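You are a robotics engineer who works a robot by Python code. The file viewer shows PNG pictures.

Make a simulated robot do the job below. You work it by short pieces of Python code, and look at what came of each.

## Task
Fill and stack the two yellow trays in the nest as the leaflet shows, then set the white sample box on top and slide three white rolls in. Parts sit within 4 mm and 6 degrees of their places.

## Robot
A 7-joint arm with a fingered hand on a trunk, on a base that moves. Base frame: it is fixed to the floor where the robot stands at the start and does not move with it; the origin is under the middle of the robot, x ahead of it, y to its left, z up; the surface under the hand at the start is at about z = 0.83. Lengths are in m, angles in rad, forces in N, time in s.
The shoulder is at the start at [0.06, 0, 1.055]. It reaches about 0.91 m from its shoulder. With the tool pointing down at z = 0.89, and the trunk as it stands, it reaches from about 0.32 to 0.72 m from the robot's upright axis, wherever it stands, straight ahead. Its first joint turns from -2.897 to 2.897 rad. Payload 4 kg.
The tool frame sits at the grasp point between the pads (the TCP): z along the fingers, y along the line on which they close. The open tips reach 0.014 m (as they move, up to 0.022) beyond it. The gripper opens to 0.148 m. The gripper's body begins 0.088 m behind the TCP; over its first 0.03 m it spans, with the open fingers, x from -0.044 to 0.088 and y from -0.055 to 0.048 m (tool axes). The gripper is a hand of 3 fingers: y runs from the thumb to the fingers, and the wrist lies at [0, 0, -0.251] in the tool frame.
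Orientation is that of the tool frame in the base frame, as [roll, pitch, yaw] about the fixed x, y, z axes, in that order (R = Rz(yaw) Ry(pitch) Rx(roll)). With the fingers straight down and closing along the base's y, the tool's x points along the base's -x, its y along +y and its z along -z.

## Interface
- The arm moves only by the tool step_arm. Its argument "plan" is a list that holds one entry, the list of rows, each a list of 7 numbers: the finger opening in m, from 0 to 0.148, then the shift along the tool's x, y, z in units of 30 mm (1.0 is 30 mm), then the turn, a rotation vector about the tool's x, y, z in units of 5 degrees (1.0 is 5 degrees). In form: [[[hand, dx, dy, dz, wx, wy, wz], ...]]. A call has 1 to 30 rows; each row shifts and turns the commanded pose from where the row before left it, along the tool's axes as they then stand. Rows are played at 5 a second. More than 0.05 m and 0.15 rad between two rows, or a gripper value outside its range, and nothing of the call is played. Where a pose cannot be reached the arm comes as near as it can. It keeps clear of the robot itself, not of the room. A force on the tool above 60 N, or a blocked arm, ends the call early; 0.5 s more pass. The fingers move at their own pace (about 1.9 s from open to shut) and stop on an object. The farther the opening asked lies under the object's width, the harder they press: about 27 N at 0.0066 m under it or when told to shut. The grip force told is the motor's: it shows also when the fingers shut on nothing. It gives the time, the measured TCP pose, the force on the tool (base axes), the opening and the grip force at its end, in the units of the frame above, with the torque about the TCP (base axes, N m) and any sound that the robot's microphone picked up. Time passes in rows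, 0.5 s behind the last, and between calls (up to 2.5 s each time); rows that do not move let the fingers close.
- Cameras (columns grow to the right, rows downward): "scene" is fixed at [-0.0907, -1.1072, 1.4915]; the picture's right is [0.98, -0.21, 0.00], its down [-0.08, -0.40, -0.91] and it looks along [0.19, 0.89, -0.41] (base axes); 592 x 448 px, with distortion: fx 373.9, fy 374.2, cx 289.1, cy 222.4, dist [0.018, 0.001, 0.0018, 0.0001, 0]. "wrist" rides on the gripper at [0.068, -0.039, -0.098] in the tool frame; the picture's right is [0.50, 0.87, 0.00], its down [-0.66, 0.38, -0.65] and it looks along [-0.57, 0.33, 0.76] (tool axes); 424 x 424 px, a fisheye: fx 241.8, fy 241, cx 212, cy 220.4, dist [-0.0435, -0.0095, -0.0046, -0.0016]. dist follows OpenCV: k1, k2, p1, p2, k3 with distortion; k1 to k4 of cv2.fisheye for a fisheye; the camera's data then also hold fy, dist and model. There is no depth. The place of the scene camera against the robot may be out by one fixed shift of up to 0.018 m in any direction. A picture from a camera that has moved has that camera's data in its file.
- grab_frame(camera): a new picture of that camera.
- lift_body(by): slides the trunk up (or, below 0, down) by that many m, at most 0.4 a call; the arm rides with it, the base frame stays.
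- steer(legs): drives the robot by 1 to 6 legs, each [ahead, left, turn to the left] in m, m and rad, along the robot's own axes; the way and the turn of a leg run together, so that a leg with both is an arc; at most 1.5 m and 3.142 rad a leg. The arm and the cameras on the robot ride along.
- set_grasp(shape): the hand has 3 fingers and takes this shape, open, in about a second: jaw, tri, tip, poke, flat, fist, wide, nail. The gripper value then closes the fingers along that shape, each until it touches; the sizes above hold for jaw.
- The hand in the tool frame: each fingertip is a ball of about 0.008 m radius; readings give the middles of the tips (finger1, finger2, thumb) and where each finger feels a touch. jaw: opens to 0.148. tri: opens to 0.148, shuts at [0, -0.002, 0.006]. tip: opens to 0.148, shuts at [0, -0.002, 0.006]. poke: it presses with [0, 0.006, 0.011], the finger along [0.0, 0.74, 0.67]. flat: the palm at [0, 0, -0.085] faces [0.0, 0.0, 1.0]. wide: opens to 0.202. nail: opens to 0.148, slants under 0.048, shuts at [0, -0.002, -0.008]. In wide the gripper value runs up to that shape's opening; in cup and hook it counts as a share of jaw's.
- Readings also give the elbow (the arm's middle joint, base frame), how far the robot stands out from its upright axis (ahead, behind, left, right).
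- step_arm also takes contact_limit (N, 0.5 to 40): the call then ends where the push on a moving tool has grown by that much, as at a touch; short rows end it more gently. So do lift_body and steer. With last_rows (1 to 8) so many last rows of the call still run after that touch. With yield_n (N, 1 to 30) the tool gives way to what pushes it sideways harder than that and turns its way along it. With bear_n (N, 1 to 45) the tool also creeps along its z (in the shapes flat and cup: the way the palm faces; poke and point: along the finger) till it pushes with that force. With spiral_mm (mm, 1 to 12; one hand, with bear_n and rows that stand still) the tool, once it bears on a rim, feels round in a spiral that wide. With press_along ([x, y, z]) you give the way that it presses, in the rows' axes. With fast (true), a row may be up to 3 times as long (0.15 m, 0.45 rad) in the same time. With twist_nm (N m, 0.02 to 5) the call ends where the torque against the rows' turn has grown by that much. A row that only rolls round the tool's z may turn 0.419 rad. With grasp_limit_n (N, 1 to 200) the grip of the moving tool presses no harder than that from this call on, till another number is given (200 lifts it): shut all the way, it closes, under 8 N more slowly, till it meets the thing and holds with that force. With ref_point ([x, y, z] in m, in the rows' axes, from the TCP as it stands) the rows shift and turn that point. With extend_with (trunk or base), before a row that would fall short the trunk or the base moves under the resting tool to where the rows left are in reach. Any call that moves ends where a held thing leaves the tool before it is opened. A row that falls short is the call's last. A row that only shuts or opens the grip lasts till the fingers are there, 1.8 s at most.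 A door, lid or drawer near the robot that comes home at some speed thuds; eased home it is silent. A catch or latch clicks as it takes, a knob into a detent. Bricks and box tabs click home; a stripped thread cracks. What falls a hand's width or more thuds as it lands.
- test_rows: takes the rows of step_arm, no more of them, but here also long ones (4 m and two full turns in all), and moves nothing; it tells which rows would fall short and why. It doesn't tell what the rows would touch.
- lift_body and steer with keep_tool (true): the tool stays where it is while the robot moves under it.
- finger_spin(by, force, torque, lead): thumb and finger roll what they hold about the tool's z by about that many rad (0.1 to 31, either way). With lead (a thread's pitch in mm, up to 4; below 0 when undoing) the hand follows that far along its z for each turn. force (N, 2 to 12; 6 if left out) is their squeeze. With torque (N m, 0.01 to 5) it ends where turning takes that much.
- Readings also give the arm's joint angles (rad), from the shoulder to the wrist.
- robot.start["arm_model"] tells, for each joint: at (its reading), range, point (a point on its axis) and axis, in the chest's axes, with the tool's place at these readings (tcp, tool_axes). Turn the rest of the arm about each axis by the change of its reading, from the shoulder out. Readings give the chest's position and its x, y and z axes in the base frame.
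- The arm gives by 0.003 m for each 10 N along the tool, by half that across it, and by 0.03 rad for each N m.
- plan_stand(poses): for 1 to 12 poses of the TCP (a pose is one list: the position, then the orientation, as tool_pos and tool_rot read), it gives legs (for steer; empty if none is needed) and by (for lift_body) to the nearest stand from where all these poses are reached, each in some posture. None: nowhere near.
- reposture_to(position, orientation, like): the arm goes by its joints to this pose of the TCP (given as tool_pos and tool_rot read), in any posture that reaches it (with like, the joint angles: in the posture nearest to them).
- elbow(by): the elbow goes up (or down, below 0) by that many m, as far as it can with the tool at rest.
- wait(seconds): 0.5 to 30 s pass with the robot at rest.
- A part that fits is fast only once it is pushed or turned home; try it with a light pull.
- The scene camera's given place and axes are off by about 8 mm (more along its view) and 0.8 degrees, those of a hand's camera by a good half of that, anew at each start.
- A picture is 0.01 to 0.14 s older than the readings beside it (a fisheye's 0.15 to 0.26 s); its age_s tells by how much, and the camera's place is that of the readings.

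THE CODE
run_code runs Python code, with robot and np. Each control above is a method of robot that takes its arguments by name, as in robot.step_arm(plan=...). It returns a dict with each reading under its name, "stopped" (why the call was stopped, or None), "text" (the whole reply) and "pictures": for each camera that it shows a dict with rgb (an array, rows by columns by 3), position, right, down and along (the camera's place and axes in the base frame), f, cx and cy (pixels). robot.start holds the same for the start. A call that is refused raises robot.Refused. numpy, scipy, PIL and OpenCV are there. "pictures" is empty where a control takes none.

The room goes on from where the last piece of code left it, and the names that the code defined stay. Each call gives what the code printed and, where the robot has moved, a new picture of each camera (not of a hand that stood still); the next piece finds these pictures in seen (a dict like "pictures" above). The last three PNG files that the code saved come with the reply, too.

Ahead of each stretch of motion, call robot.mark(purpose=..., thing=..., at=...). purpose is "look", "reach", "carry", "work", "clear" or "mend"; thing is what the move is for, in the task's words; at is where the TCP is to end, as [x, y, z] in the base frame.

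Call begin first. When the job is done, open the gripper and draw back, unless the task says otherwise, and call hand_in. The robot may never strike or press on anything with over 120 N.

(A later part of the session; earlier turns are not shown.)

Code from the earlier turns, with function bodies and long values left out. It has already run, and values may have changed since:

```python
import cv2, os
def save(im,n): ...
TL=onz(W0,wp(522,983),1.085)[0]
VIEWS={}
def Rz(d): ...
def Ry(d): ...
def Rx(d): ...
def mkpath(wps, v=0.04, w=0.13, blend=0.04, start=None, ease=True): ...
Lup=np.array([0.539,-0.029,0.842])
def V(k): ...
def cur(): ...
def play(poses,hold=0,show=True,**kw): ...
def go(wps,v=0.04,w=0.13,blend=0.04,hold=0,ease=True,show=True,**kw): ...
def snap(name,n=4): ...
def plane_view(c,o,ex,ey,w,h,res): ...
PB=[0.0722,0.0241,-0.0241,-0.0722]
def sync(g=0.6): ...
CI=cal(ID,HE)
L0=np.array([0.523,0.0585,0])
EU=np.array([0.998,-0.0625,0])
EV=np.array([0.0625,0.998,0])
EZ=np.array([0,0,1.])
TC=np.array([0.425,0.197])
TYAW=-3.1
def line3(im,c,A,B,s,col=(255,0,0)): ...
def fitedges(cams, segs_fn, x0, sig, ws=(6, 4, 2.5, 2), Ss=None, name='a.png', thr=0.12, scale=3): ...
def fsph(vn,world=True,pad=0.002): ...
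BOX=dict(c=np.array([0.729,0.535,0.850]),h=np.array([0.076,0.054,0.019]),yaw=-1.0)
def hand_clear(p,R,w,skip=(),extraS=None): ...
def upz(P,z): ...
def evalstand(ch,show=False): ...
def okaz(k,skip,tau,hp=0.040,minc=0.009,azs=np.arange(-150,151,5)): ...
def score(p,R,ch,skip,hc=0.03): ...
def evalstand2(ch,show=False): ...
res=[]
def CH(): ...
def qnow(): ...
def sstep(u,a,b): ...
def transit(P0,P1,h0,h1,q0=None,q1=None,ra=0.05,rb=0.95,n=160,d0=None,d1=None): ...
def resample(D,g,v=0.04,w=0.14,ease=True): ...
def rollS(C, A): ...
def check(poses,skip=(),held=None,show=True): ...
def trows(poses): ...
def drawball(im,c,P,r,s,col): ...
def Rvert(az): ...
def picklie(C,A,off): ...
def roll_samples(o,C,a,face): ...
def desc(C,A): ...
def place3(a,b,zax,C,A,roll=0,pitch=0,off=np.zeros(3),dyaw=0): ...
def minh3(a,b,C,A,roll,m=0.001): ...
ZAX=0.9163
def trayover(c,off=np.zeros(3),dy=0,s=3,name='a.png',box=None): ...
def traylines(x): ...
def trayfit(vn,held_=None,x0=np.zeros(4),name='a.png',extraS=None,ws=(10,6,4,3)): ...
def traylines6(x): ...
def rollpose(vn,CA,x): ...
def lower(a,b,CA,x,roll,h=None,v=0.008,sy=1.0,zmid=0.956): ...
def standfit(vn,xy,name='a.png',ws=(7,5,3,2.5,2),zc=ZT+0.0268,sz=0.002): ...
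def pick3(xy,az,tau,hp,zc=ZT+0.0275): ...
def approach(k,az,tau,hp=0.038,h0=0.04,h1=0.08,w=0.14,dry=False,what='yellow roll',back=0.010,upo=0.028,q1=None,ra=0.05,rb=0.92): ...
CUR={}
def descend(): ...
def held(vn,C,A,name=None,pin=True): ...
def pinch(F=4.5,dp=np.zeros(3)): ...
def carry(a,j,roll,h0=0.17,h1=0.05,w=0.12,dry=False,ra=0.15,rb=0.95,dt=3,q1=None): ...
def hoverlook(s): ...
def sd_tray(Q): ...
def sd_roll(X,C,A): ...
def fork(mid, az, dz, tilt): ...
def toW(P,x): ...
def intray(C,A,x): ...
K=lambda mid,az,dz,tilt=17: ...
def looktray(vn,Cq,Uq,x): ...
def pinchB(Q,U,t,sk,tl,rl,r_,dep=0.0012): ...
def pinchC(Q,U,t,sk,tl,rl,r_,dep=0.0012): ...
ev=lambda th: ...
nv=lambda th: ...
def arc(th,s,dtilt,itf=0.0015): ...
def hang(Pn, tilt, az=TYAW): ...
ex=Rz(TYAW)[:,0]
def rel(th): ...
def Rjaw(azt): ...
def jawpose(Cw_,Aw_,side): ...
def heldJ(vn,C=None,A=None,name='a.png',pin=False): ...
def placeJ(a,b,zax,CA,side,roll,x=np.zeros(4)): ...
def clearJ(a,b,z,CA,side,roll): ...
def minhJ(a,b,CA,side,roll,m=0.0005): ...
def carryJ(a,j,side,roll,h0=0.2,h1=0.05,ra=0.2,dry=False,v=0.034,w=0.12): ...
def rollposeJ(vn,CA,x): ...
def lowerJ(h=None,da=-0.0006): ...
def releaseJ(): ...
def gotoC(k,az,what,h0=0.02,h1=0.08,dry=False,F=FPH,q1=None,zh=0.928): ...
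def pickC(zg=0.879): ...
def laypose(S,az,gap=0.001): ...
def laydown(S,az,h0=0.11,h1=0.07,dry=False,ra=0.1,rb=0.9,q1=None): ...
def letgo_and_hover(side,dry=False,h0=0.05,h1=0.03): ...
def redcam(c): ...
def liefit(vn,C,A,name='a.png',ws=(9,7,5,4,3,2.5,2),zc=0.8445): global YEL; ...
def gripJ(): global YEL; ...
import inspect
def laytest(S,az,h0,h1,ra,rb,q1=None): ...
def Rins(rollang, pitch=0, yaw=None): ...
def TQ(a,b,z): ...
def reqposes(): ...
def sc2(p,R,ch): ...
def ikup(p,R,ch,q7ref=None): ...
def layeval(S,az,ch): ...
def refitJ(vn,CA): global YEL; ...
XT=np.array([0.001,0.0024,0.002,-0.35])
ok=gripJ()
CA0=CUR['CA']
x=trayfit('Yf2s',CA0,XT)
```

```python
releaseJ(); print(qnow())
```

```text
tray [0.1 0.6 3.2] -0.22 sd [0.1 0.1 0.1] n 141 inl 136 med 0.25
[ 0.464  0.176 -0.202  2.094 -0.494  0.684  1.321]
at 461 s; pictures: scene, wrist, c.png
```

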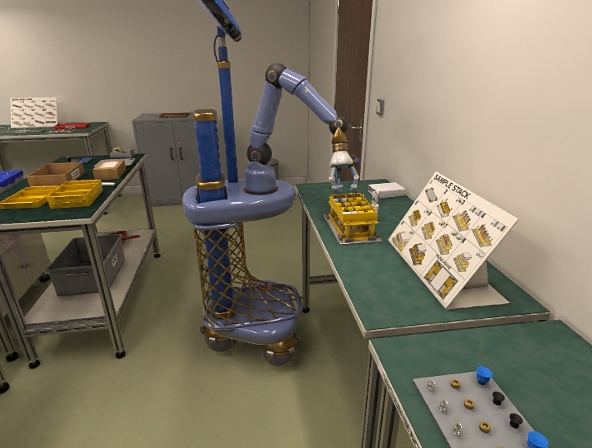

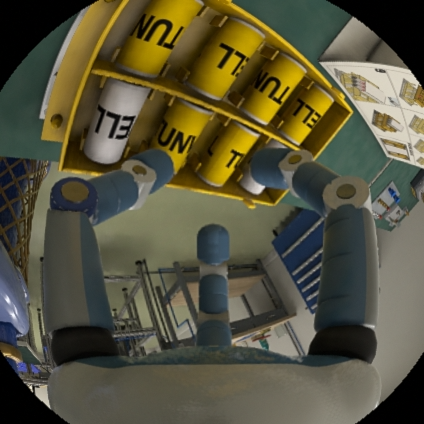

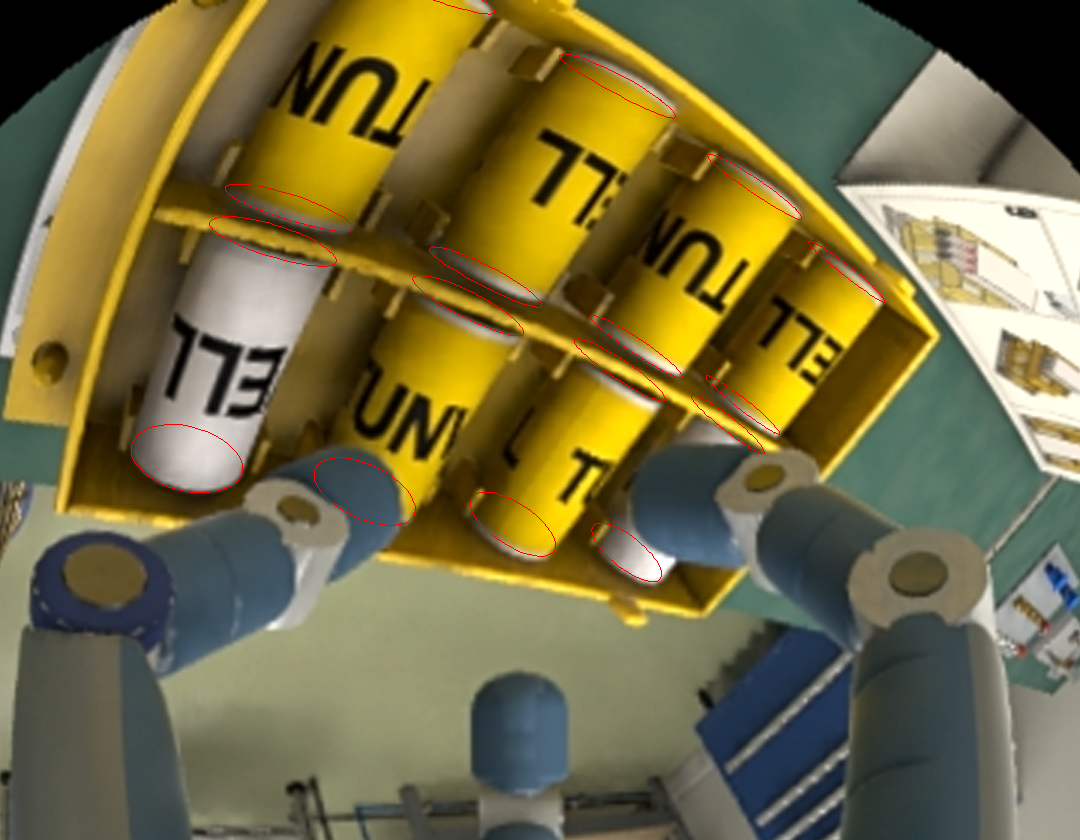

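```python
snap('Yf2v',6)
def boxP(x,a,b,z): return np.r_[x[0],x[1],0]+Rz(x[2])@[a*x[3],b*x[4],z]
vns=['B0','Yf1a','Yf2a','Yf2g']; cams=[V(k) for k in vns]
def boxsegs(x,i):
    zt=x[5]; zb=x[6]; o=cams[i]['position']
    S=[(boxP(x,-1,-1,zt),boxP(x,-1,1,zt)),(boxP(x,1,-1,zt),boxP(x,1,1,zt)),(boxP(x,-1,1,zt),boxP(x,1,1,zt))]
    if o[1]<0.48: S+=[(boxP(x,-1,-1,zb),boxP(x,1,-1,zb))]
    S+=[(boxP(x,-1,-1,zt),boxP(x,1,-1,zt))]
    if o[0]<0.65: S+=[(boxP(x,-1,-1,zb),boxP(x,-1,1,zb)),(boxP(x,-1,1,zb),boxP(x,-1,1,zt))]
    return S
print([np.round(c['position'],3) for c in cams])
xb,sd=fitedges(cams,boxsegs,[0.738,0.5385,0,0.076,0.0535,0.866,0.831],[0.004,0.004,2,0.003,0.003,0.003,0.002],ws=(8,6,4,2.5,2),Ss=[fsph(k) for k in vns],name=None)
print(np.round(xb,4),np.round(sd,4))
ims=[]
for i,c in enumerate(cams):
    im=cv2.resize(c['rgb'],None,fx=1.5,fy=1.5,interpolation=cv2.INTER_CUBIC)
    for A_,B_ in boxsegs(xb,i): line3(im,c,A_,B_,1.5)
    ims.append(im)
save(np.vstack([np.hstack(ims[:2]),np.hstack(ims[2:])]),'a.png')
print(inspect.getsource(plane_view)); print(TL,ex,Lup,res)
```

```text
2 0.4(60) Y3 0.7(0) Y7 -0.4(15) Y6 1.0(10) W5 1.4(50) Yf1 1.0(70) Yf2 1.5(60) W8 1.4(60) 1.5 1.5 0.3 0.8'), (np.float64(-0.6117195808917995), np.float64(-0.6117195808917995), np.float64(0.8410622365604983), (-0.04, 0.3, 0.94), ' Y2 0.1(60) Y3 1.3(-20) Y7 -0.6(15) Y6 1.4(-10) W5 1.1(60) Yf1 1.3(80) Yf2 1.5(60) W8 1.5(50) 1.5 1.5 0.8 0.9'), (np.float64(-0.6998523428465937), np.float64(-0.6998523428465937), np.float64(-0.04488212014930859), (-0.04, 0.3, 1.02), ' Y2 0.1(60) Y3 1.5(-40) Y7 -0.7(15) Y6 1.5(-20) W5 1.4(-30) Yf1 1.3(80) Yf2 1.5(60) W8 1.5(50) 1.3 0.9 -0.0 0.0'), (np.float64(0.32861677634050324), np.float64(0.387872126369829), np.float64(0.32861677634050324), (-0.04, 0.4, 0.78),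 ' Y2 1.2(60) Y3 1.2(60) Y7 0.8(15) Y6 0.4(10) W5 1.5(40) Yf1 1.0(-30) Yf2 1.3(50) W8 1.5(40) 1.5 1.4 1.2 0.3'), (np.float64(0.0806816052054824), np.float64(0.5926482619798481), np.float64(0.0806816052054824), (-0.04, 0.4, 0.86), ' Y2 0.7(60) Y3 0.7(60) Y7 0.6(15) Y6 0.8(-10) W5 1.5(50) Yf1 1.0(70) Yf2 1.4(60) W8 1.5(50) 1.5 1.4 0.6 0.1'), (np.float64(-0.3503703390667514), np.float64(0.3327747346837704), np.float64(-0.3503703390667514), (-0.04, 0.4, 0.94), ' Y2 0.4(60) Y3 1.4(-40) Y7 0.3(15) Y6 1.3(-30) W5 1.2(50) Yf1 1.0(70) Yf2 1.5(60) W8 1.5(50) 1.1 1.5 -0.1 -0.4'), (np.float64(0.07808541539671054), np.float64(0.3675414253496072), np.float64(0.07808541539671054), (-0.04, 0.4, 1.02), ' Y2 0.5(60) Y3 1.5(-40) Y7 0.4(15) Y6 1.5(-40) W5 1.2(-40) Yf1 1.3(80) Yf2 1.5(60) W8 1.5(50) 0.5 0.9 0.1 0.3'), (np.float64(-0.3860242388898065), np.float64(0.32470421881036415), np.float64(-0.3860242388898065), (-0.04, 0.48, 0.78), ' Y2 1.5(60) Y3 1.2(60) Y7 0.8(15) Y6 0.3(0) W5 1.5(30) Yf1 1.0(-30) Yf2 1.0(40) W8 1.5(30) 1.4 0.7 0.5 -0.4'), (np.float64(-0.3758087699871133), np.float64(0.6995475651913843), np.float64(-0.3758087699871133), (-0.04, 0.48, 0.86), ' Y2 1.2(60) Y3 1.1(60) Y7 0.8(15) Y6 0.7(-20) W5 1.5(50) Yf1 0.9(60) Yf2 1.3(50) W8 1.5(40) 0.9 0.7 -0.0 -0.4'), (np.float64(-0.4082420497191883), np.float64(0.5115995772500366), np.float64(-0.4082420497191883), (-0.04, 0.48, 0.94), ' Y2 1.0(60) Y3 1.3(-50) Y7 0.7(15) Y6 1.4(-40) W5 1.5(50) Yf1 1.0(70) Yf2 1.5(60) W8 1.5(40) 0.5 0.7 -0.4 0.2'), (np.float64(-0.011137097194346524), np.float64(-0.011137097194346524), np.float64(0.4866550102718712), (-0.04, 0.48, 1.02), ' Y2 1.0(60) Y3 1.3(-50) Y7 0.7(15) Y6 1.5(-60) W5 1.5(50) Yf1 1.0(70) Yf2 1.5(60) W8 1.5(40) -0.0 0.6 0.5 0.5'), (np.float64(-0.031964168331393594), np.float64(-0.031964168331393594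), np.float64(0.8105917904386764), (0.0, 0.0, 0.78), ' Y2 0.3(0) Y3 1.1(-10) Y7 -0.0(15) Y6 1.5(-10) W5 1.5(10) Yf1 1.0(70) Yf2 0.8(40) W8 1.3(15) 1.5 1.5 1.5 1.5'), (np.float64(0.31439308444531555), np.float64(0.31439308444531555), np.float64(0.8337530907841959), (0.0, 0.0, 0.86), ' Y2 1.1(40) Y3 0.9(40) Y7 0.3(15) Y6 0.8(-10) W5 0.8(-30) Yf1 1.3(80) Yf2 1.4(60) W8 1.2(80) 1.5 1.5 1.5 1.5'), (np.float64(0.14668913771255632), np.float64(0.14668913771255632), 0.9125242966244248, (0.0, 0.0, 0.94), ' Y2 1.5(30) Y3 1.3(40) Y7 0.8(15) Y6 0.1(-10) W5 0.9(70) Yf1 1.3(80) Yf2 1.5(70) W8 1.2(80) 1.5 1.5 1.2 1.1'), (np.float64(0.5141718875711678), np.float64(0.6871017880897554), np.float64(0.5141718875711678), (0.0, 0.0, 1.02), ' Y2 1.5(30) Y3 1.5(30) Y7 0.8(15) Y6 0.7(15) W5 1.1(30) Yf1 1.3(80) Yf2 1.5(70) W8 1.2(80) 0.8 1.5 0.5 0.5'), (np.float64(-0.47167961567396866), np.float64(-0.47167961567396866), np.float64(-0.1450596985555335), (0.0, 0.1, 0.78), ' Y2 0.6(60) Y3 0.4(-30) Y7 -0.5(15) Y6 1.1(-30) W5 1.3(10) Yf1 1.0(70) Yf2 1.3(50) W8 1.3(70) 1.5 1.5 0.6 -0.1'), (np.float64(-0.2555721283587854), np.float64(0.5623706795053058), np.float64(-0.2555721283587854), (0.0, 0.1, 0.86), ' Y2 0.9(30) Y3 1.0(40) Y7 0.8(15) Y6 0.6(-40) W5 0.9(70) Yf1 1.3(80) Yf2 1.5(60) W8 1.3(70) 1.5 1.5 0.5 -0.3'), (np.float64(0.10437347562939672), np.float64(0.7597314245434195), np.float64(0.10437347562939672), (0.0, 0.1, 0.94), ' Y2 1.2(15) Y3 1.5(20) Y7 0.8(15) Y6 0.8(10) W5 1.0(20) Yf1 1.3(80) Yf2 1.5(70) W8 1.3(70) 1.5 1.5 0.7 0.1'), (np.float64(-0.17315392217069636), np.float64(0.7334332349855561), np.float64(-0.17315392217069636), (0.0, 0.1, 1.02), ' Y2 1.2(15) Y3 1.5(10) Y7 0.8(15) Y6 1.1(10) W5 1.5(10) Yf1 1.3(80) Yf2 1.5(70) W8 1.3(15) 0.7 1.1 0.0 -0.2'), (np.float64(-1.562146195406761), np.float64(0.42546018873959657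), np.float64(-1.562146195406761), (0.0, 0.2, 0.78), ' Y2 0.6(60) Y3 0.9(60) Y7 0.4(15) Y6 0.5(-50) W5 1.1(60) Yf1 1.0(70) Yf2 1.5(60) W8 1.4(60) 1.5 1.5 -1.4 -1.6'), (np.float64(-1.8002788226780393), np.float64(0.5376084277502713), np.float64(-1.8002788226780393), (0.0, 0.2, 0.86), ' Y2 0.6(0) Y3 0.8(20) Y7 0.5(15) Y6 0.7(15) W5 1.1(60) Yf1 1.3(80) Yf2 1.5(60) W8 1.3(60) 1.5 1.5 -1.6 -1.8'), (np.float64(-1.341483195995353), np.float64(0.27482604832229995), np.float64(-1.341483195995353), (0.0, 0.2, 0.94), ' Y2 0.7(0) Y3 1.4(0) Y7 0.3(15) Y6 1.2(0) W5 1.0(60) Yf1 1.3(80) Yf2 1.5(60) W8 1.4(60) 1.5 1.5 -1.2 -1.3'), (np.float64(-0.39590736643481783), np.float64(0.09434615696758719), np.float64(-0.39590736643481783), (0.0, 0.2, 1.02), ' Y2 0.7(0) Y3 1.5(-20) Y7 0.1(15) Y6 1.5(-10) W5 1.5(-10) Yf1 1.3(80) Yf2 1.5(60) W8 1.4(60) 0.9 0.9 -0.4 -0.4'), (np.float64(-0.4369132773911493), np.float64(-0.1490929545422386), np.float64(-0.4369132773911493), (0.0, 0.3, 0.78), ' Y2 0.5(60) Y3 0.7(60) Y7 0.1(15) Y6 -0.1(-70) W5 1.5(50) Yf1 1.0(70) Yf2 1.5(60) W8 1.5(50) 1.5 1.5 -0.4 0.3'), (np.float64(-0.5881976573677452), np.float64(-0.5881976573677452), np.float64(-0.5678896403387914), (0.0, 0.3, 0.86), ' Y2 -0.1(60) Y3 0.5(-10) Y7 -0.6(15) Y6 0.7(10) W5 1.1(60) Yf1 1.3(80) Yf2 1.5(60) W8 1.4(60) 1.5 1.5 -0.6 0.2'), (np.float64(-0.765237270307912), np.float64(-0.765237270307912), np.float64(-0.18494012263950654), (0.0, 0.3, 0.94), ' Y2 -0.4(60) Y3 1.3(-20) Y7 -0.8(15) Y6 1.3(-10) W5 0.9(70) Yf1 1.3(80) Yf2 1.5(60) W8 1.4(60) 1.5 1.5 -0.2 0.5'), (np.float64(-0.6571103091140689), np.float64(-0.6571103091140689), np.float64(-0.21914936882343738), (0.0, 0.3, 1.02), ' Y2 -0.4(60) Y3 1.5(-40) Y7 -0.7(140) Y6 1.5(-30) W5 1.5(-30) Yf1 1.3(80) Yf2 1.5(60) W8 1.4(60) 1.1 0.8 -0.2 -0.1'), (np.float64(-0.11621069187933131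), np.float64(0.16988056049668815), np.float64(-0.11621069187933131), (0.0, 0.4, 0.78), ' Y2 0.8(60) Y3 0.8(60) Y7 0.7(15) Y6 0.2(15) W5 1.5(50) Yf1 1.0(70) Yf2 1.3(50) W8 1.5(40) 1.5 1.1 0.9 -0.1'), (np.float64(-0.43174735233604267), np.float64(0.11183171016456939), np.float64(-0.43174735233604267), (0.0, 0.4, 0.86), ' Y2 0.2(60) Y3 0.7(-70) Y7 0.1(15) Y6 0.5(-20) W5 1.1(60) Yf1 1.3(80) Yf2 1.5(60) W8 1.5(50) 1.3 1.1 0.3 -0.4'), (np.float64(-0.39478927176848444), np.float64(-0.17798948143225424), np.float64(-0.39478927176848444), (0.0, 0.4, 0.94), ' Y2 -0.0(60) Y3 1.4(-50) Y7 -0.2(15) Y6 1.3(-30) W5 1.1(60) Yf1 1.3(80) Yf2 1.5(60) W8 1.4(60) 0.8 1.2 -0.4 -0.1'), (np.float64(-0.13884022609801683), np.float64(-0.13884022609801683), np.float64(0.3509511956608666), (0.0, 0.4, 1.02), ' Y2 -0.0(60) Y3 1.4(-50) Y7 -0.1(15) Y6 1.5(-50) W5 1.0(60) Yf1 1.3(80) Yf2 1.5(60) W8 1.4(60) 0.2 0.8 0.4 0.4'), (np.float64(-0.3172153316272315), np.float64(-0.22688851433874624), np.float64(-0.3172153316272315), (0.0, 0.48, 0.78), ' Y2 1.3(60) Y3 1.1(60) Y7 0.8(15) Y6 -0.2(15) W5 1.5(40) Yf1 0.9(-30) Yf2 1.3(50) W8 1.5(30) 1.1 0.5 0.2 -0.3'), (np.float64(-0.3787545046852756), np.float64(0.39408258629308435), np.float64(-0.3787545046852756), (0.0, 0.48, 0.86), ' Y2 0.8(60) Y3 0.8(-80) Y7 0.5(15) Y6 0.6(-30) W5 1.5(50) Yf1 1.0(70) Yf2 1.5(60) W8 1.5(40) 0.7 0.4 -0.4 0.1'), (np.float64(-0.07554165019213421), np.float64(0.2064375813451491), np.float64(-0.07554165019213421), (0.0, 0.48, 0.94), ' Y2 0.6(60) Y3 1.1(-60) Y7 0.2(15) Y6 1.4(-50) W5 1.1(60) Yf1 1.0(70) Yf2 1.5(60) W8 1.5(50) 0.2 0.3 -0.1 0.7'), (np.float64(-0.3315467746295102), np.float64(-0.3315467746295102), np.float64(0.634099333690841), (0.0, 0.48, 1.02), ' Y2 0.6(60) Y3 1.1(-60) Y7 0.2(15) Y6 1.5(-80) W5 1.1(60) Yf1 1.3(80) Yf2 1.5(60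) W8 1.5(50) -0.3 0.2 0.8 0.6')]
at 461 s; pictures: a.png
```

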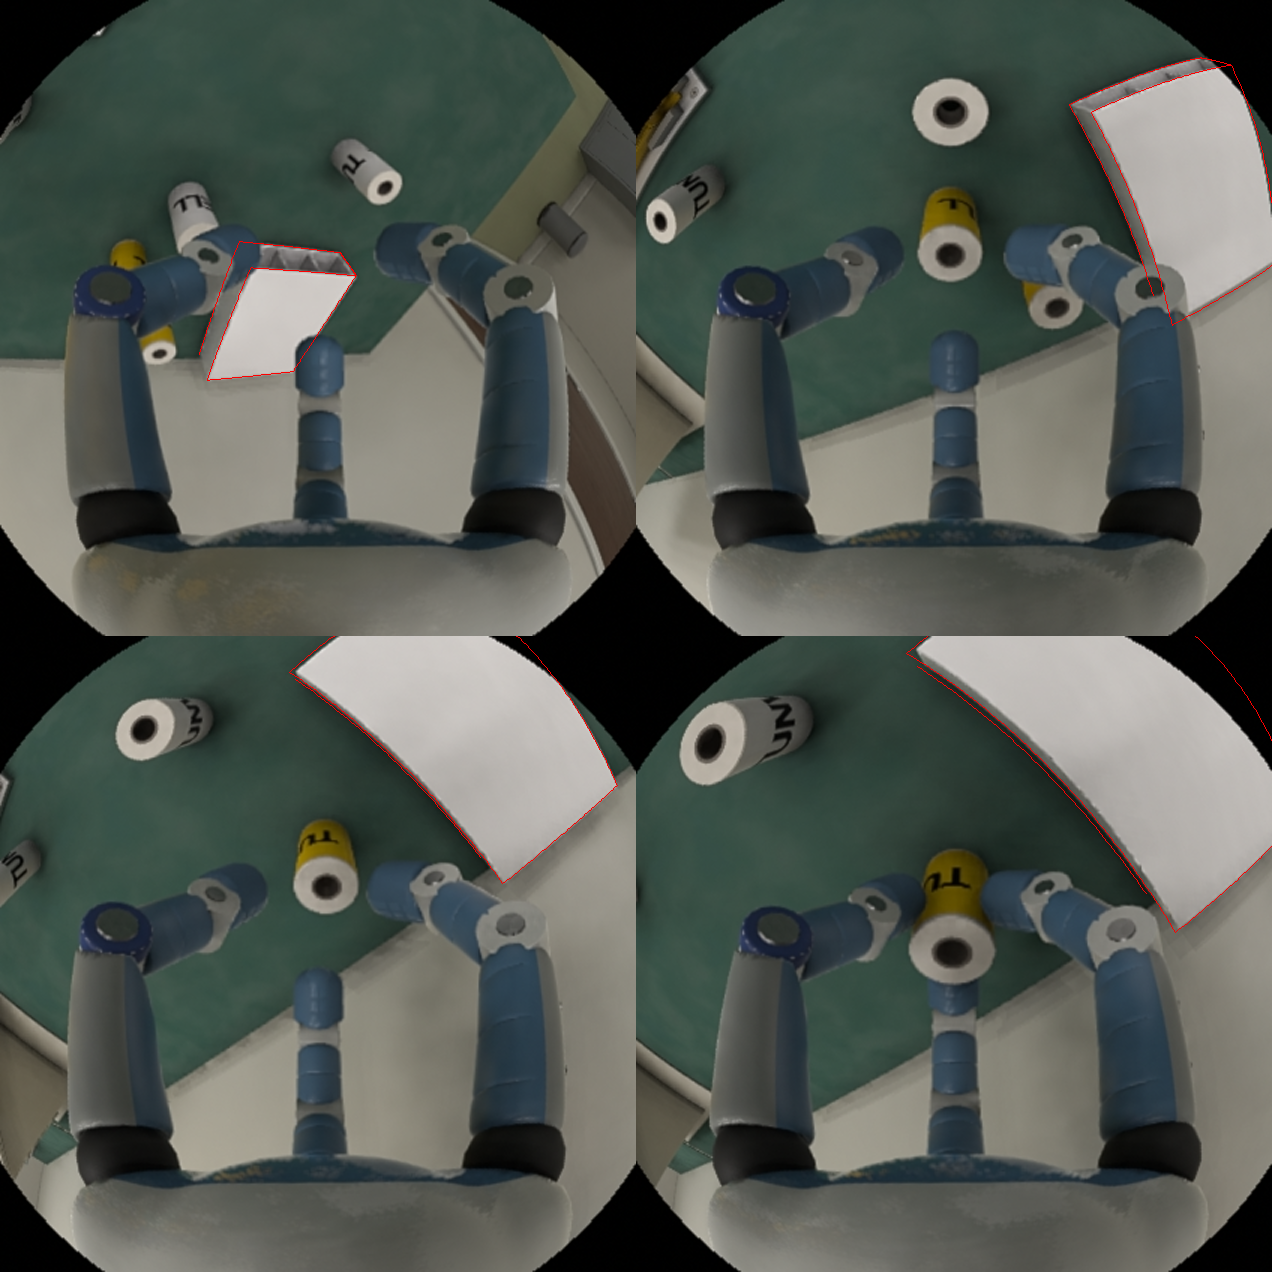

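```python
print(np.round(xb,4),np.round(sd,4)); print(TL,ex,Lup)
d=np.array([0.148,0.261]); Ll=np.linalg.norm(d); d/=Ll; UPL=EU*d[0]+EZ*d[1]
def leaf(c,v0,v1,s0,s1,rs=0.00015):
    O=np.r_[L0[:2],0.833]+EV*v0+UPL*s1
    return plane_view(c,O,-EV,-UPL,v0-v1,s1-s0,rs)
a_=leaf(V('L1'),-0.26,-0.42,0.0,0.095); b_=leaf(V('L2'),0.0,-0.28,0.0,0.095,0.00018)
save(a_,'a.png'); save(b_,'b.png'); save(leaf(V('L1'),-0.30,-0.42,0.08,0.18),'c.png')
```

```text
[0.7365 0.5369 0.6548 0.0756 0.0535 0.8674 0.8335] [0.0001 0.0001 0.0555 0.0001 0.0001 0.0002 0.0003]
[0.6794 0.0538 1.085 ] [ 0.9985 -0.0541 -0.    ] [ 0.539 -0.029  0.842]
at 461 s; pictures: a.png, b.png, c.png
```

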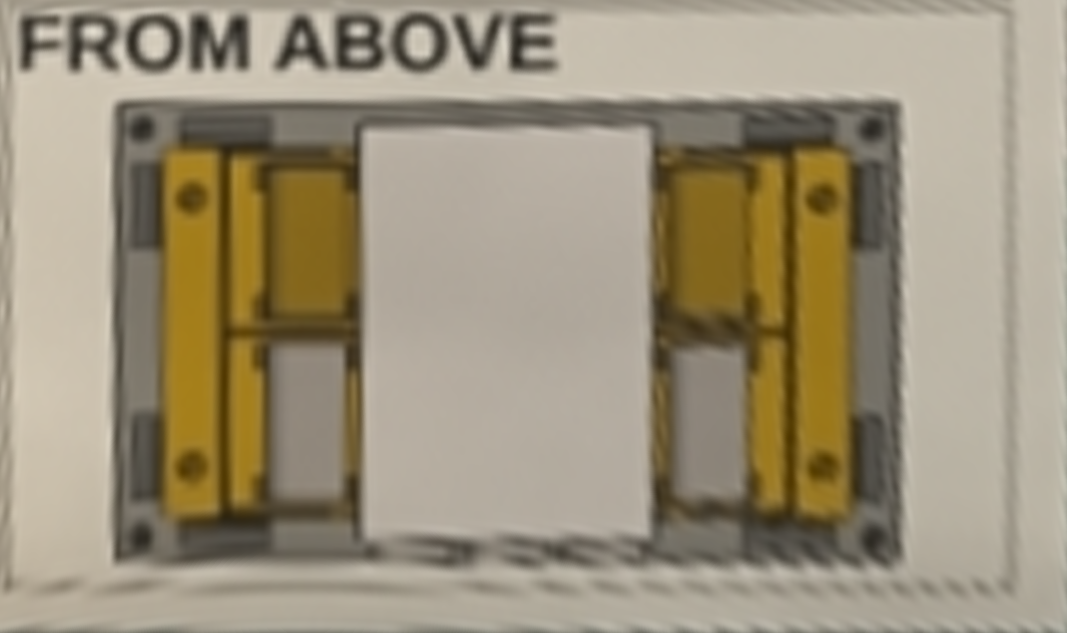

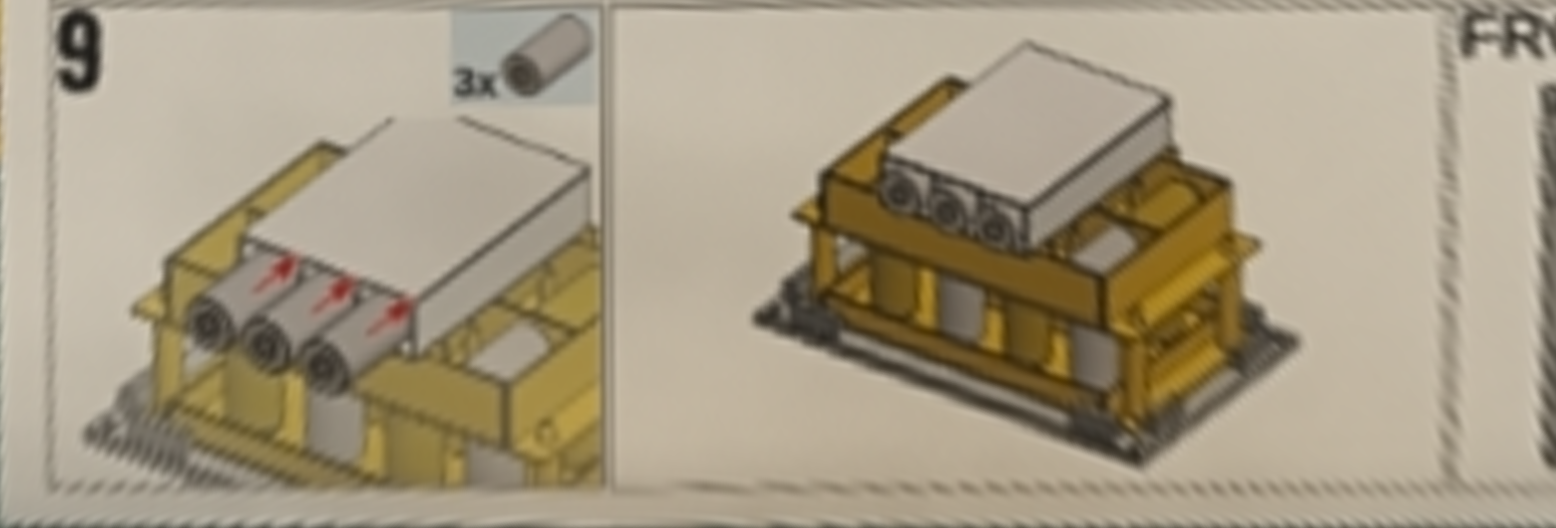

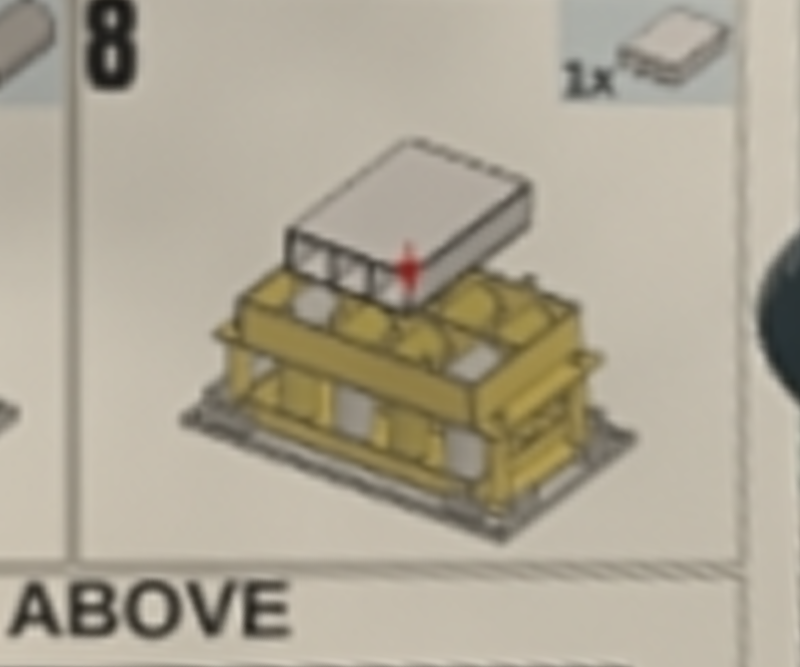

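```python
BOX.update(c=np.array([xb[0],xb[1],0.8492]),h=np.array([0.0756,0.0535,0.0182]),yaw=float(xb[2]))
def boxgrip(cx,cy,yaw,z): return np.r_[cx,cy,z]+Rz(yaw)@[-0.0132,0,0],Rjaw(180+yaw)
Pg=boxgrip(xb[0],xb[1],xb[2],0.861); Ph=(Pg[0]+[0,0,0.04],Pg[1])
print({k:round(v*1000) for k,v in hand_clear(*Pg,0.148).items() if v<0.08},np.round(ikup(*Pg,CH()),2))
poses=resample(transit(cur(),Ph,0.03,0.09,q0=qnow(),ra=0.0,rb=0.85),lambda u:0.047 if u<0.12 else 0.148,v=0.04,w=0.14)
rows=check(poses); trows(poses)
```

```text
{'table': 15, 'wall': 46, 'box': 7, 'W9': 49} [ 0.02  1.03  0.    0.98 -0.    1.13 -0.03]
rows 15
 hand sta:35 sta:40 sta:41 sta:61 sta:74 sta:59 sta:64 Wb:81 Wb:83 box:86 W9:72 W9:60 box:51 box:34 box:25
 arm 0.17 0.066 qmin [ 0.02  0.17  0.    0.94 -0.52  0.73 -0.05] qmax [ 0.63  0.98  0.    2.08 -0.    1.23  1.28] none 0
test: every row is in reach
fingertips at the last pose, as now bent (base frame): [[0.739, 0.563, 0.895], [0.74, 0.509, 0.895], [0.692, 0.535, 0.895]]
at 461 s; pictures: scene, wrist
```

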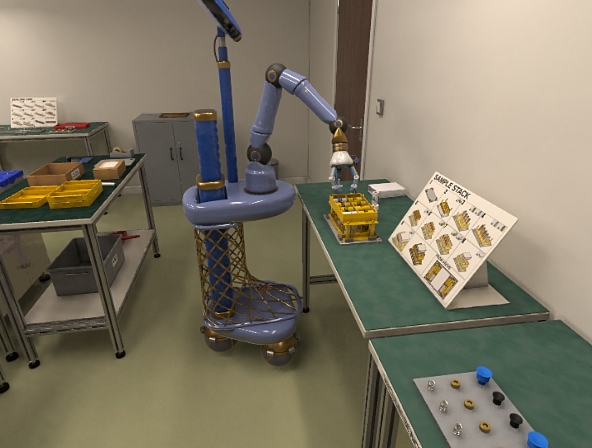

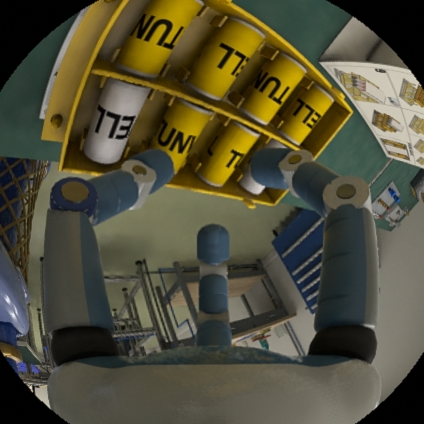

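```python
robot.mark(purpose='reach',thing='white sample box',at=[float(v) for v in Pg[0]])
r=play(poses,hold=2); print(r['fingertips'],qnow()); c=snap('Ba',6)
def boxtop(x,hl=0.0756,hw=0.0535):
    R=Rz(x[3]); P=lambda a,b:np.array(x[:3])+R@[a*hl,b*hw,0]
    return [(P(-1,-1),P(-1,1)),(P(1,-1),P(1,1)),(P(-1,1),P(1,1)),(P(-1,-1),P(1,-1))]
xh,sd=fitedges([c],lambda x,i:boxtop(x),[xb[0],xb[1],xb[5],xb[2]],[0.004,0.004,0.002,2],ws=(8,6,4,2.5,2),Ss=[fsph('Ba')],name='a.png'); print(np.round(xh,4),np.round(sd,4))
```

```text
t 464.9 pos [0.7245, 0.5339, 0.9014] rot [-3.139, 0.002, 1.579] F [-0.5, 0.7, -0.7] w 0.1462 gf 0.0 stop None
   | mean force: [-0.05, 0.04, -0.14]
   | joints allow a turn about the tool's z of: [3.142, -3.316]
   err mm [ 1.2 -2.8  0.4] deg [-0.12  0.15 -0.18]
[[0.0712, 0.0409, 0.0064], [-0.0711, 0.0406, 0.0044], [0.0001, -0.082, 0.0052]] [ 0.182  1.005  0.361  0.946 -0.321  1.237  0.12 ]
  cam 0 n 117 inl 117 med 0.23
[0.7377 0.5367 0.8658 0.5619] [0.0001 0.0001 0.0001 0.0788]
at 465 s; pictures: scene, wrist, a.png
```

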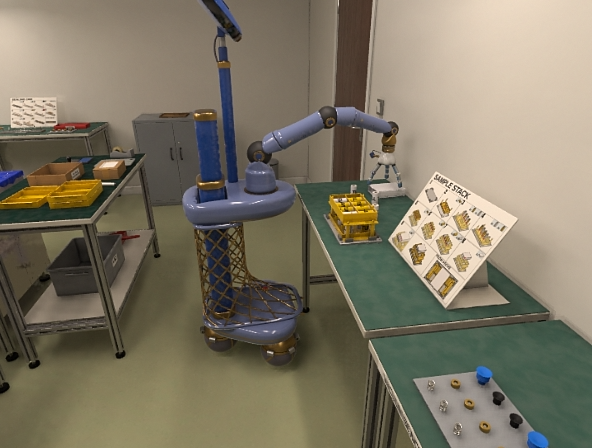

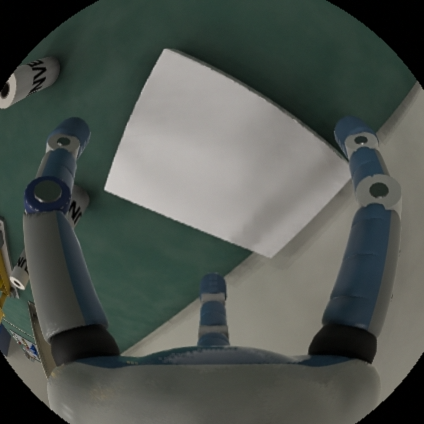

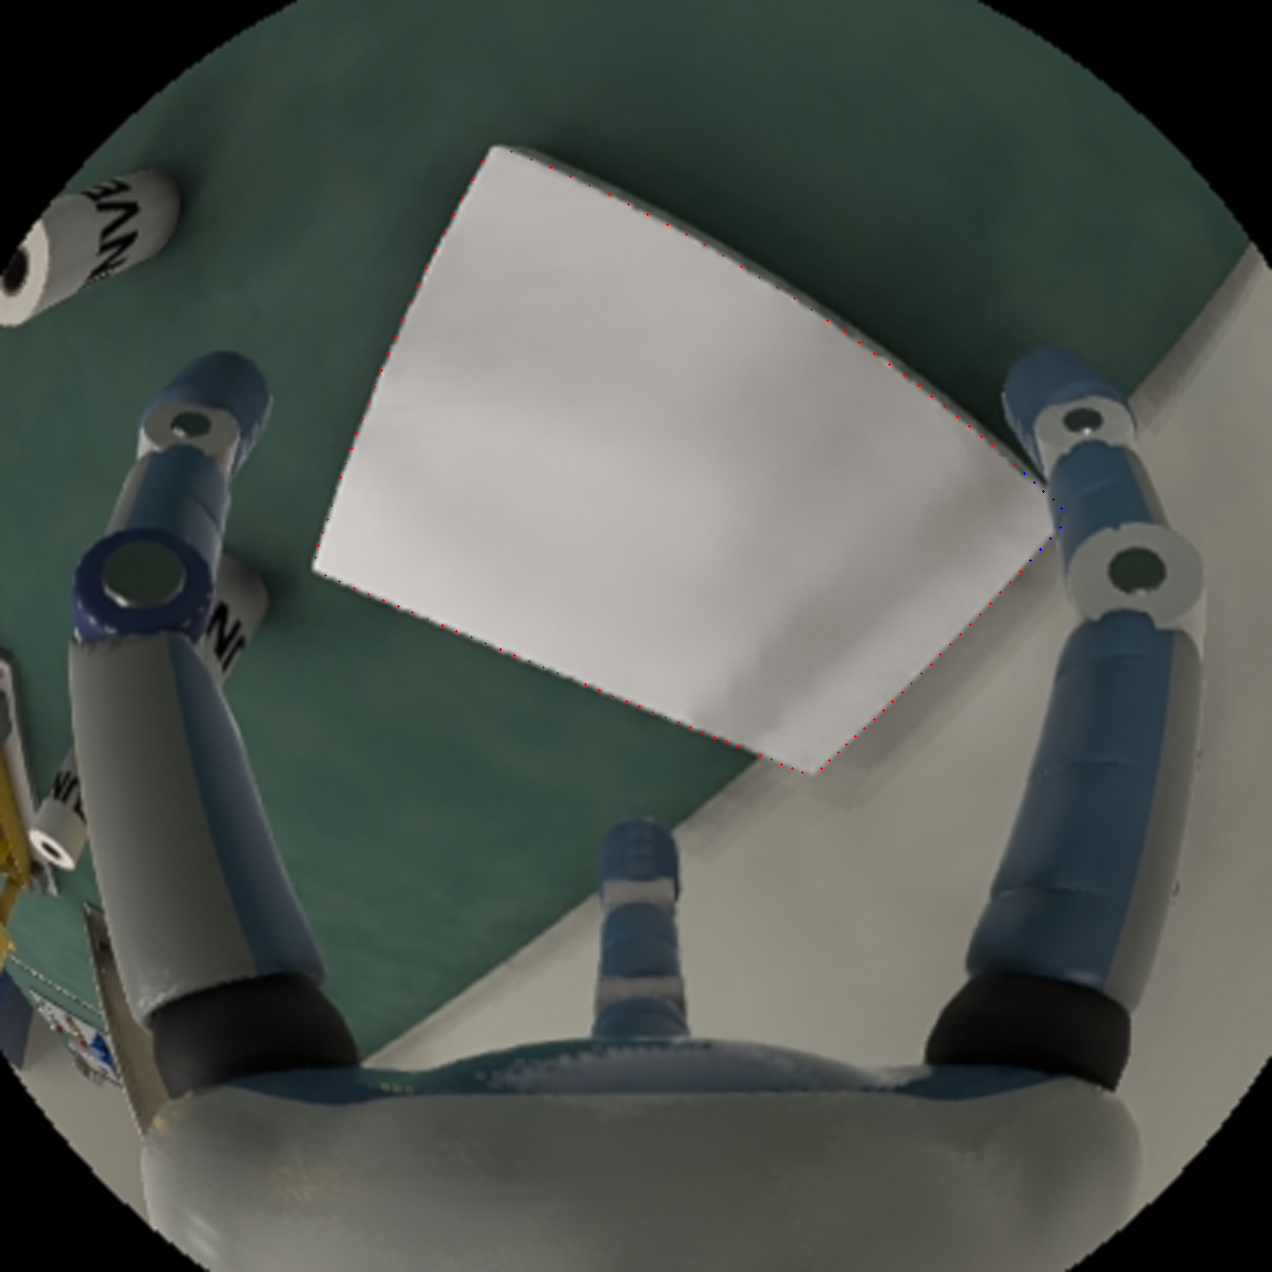

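```python
Pg=boxgrip(xh[0],xh[1],xh[3],0.860); sync(0.8)
ps=mkpath([(Pg[0]+[0,0,0.025],Pg[1],None),(Pg[0],Pg[1],None)],v=0.014,blend=0.006)+[(Pg[0],Pg[1],0.114)]
r=play(ps,hold=3,grasp_limit_n=10); print(r['fingertips']); c=snap('Bg',6)
def boxinhand(vn,x0=None,name='a.png',free=False):
    v=VIEWS[vn]; c=dict(CI,rgb=v['rgb']); S=fsph(vn,world=False)
    def segs(x,i):
        R=Rz(x[3])@Rx(x[4])@Ry(x[5]); P=lambda a,b:np.array(x[:3])+R@[b*0.0535,a*0.0756,0]
        return [(P(-1,-1),P(-1,1)),(P(1,-1),P(1,1)),(P(-1,1),P(1,1)),(P(-1,-1),P(1,-1))]
    x0=np.array([0,0.0132,-0.006,0,0,0]) if x0 is None else x0
    x,sd=fitedges([c],segs,x0,[0.003,0.003,0.002,2,2,2],ws=(8,6,4,2.5,2),Ss=[S],name=name)
    print(vn,'box top in hand',np.round(x[:3]*1000,1),np.round(x[3:],2),'sd',np.round(sd[:3]*1000,1),np.round(sd[3:],2)); return x
xi=boxinhand('Bg')
```

```text
t 468.0 pos [0.724, 0.538, 0.8608] rot [3.139, 0.001, 1.575] F [-1.2, 0.5, 1.0] w 0.1209 gf 10.5 stop None
   | mean force: [0.77, 0.04, 0.55]
   | touch: [[0.0526, 0.0323, 0.0056], [-0.0534, 0.0317, 0.0057], [0.0003, -0.063, -0.0085]]
   | joints allow a turn about the tool's z of: [3.142, -3.316]
   err mm [-0.6  1.4  0.8] deg [-0.06 -0.15 -0.32]
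[[0.0592, 0.032, 0.0059], [-0.058, 0.0317, 0.0058], [-0.0005, -0.0678, 0.0076]]
  cam 0 n 71 inl 71 med 0.02
Bg box top in hand [-0.2 12.8 -6.6] [-0.15  0.41  0.12] sd [0.1 0.2 0.3] [0.13 0.18 0.36]
at 468 s; pictures: scene, wrist, a.png
```

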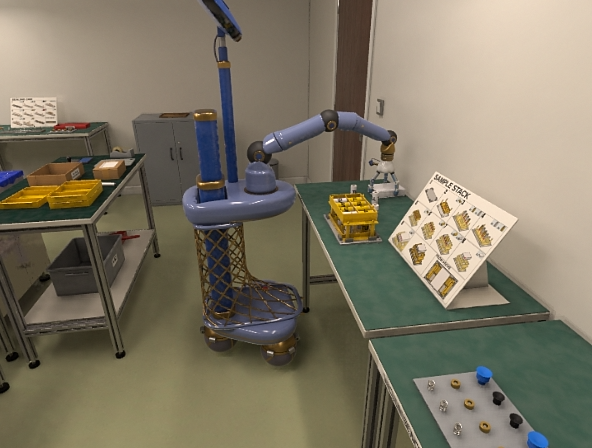

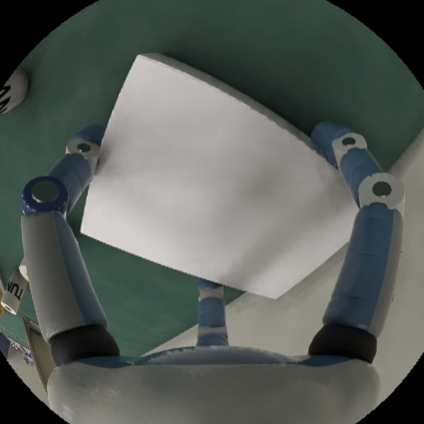

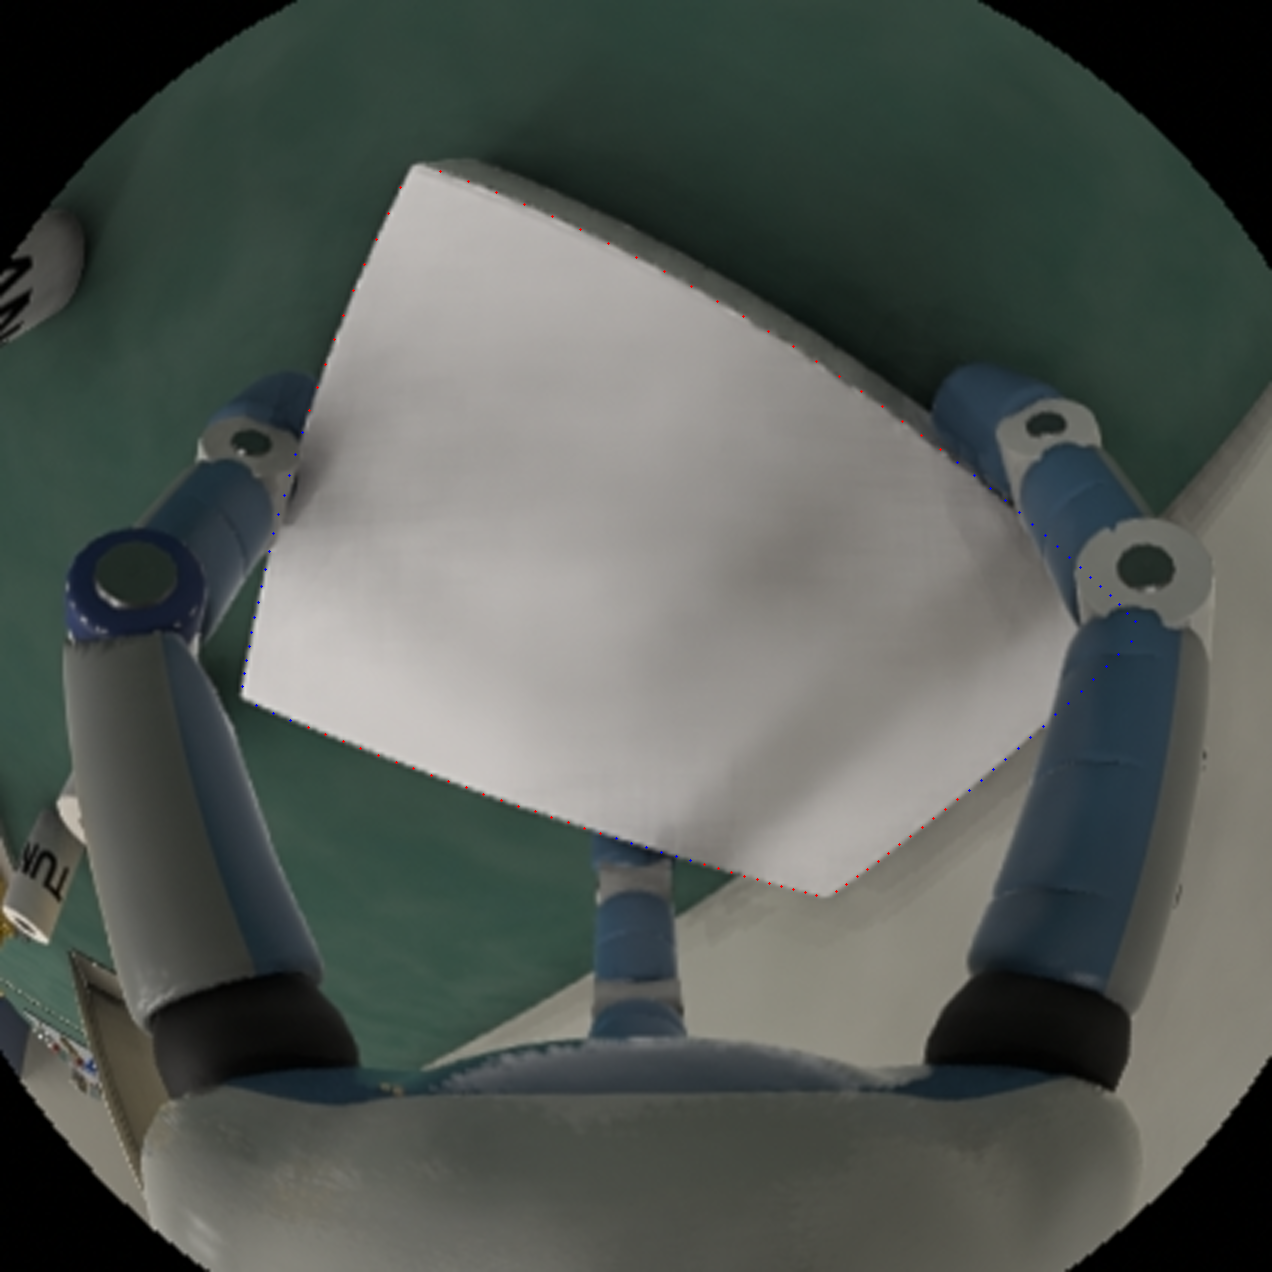

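```python
XT=np.array([0.0,0.0014,0.0012,-0.22])
def boxplace(xi,zb,x,da=0,db=0,H=0.036):
    # tool pose that puts the held box level, centred on the tray, with its underside at zb
    yaw=TYAW+x[3]; Rh=Rz(xi[3])@Rx(xi[4])@Ry(xi[5]); R=Rjaw(180+yaw)@Rh.T
    return np.r_[TC+x[:2],zb+H]+Rz(yaw)@[da,db,0]-R@xi[:3],R
Pd=boxplace(xi,0.9395,XT)
robot.mark(purpose='carry',thing='white sample box',at=[float(v) for v in Pd[0]])
p,R=cur(); r=go([(p+[-0.001,0,0.012],R,None),(p+[-0.006,0,0.032],R,None)],v=0.010,blend=0.006,hold=2); print(r['fingertips'])
snap('Bh',4); xi2=boxinhand('Bh',xi)
```

```text
t 469.5 pos [0.7189, 0.5373, 0.8922] rot [3.14, 0.001, 1.575] F [0.3, -0.4, -0.8] w 0.1206 gf 9.7 stop None
   | mean force: [-0.11, 0.24, -1.22]
   | touch: [[0.0529, 0.0321, 0.0057], [-0.0529, 0.0327, 0.006], [0.0005, -0.0613, -0.008]]
   | joints allow a turn about the tool's z of: [3.142, -3.316]
   err mm [0.3 0.7 0.2] deg [-0.06 -0.09 -0.32]
[[0.0592, 0.032, 0.0059], [-0.058, 0.0317, 0.0058], [-0.0005, -0.0678, 0.0076]]
  cam 0 n 69 inl 69 med 0.02
Bh box top in hand [-0.2 12.6 -6.3] [-0.17  0.48  0.08] sd [0.1 0.2 0.4] [0.13 0.2  0.39]
at 470 s; pictures: scene, wrist, a.png
```

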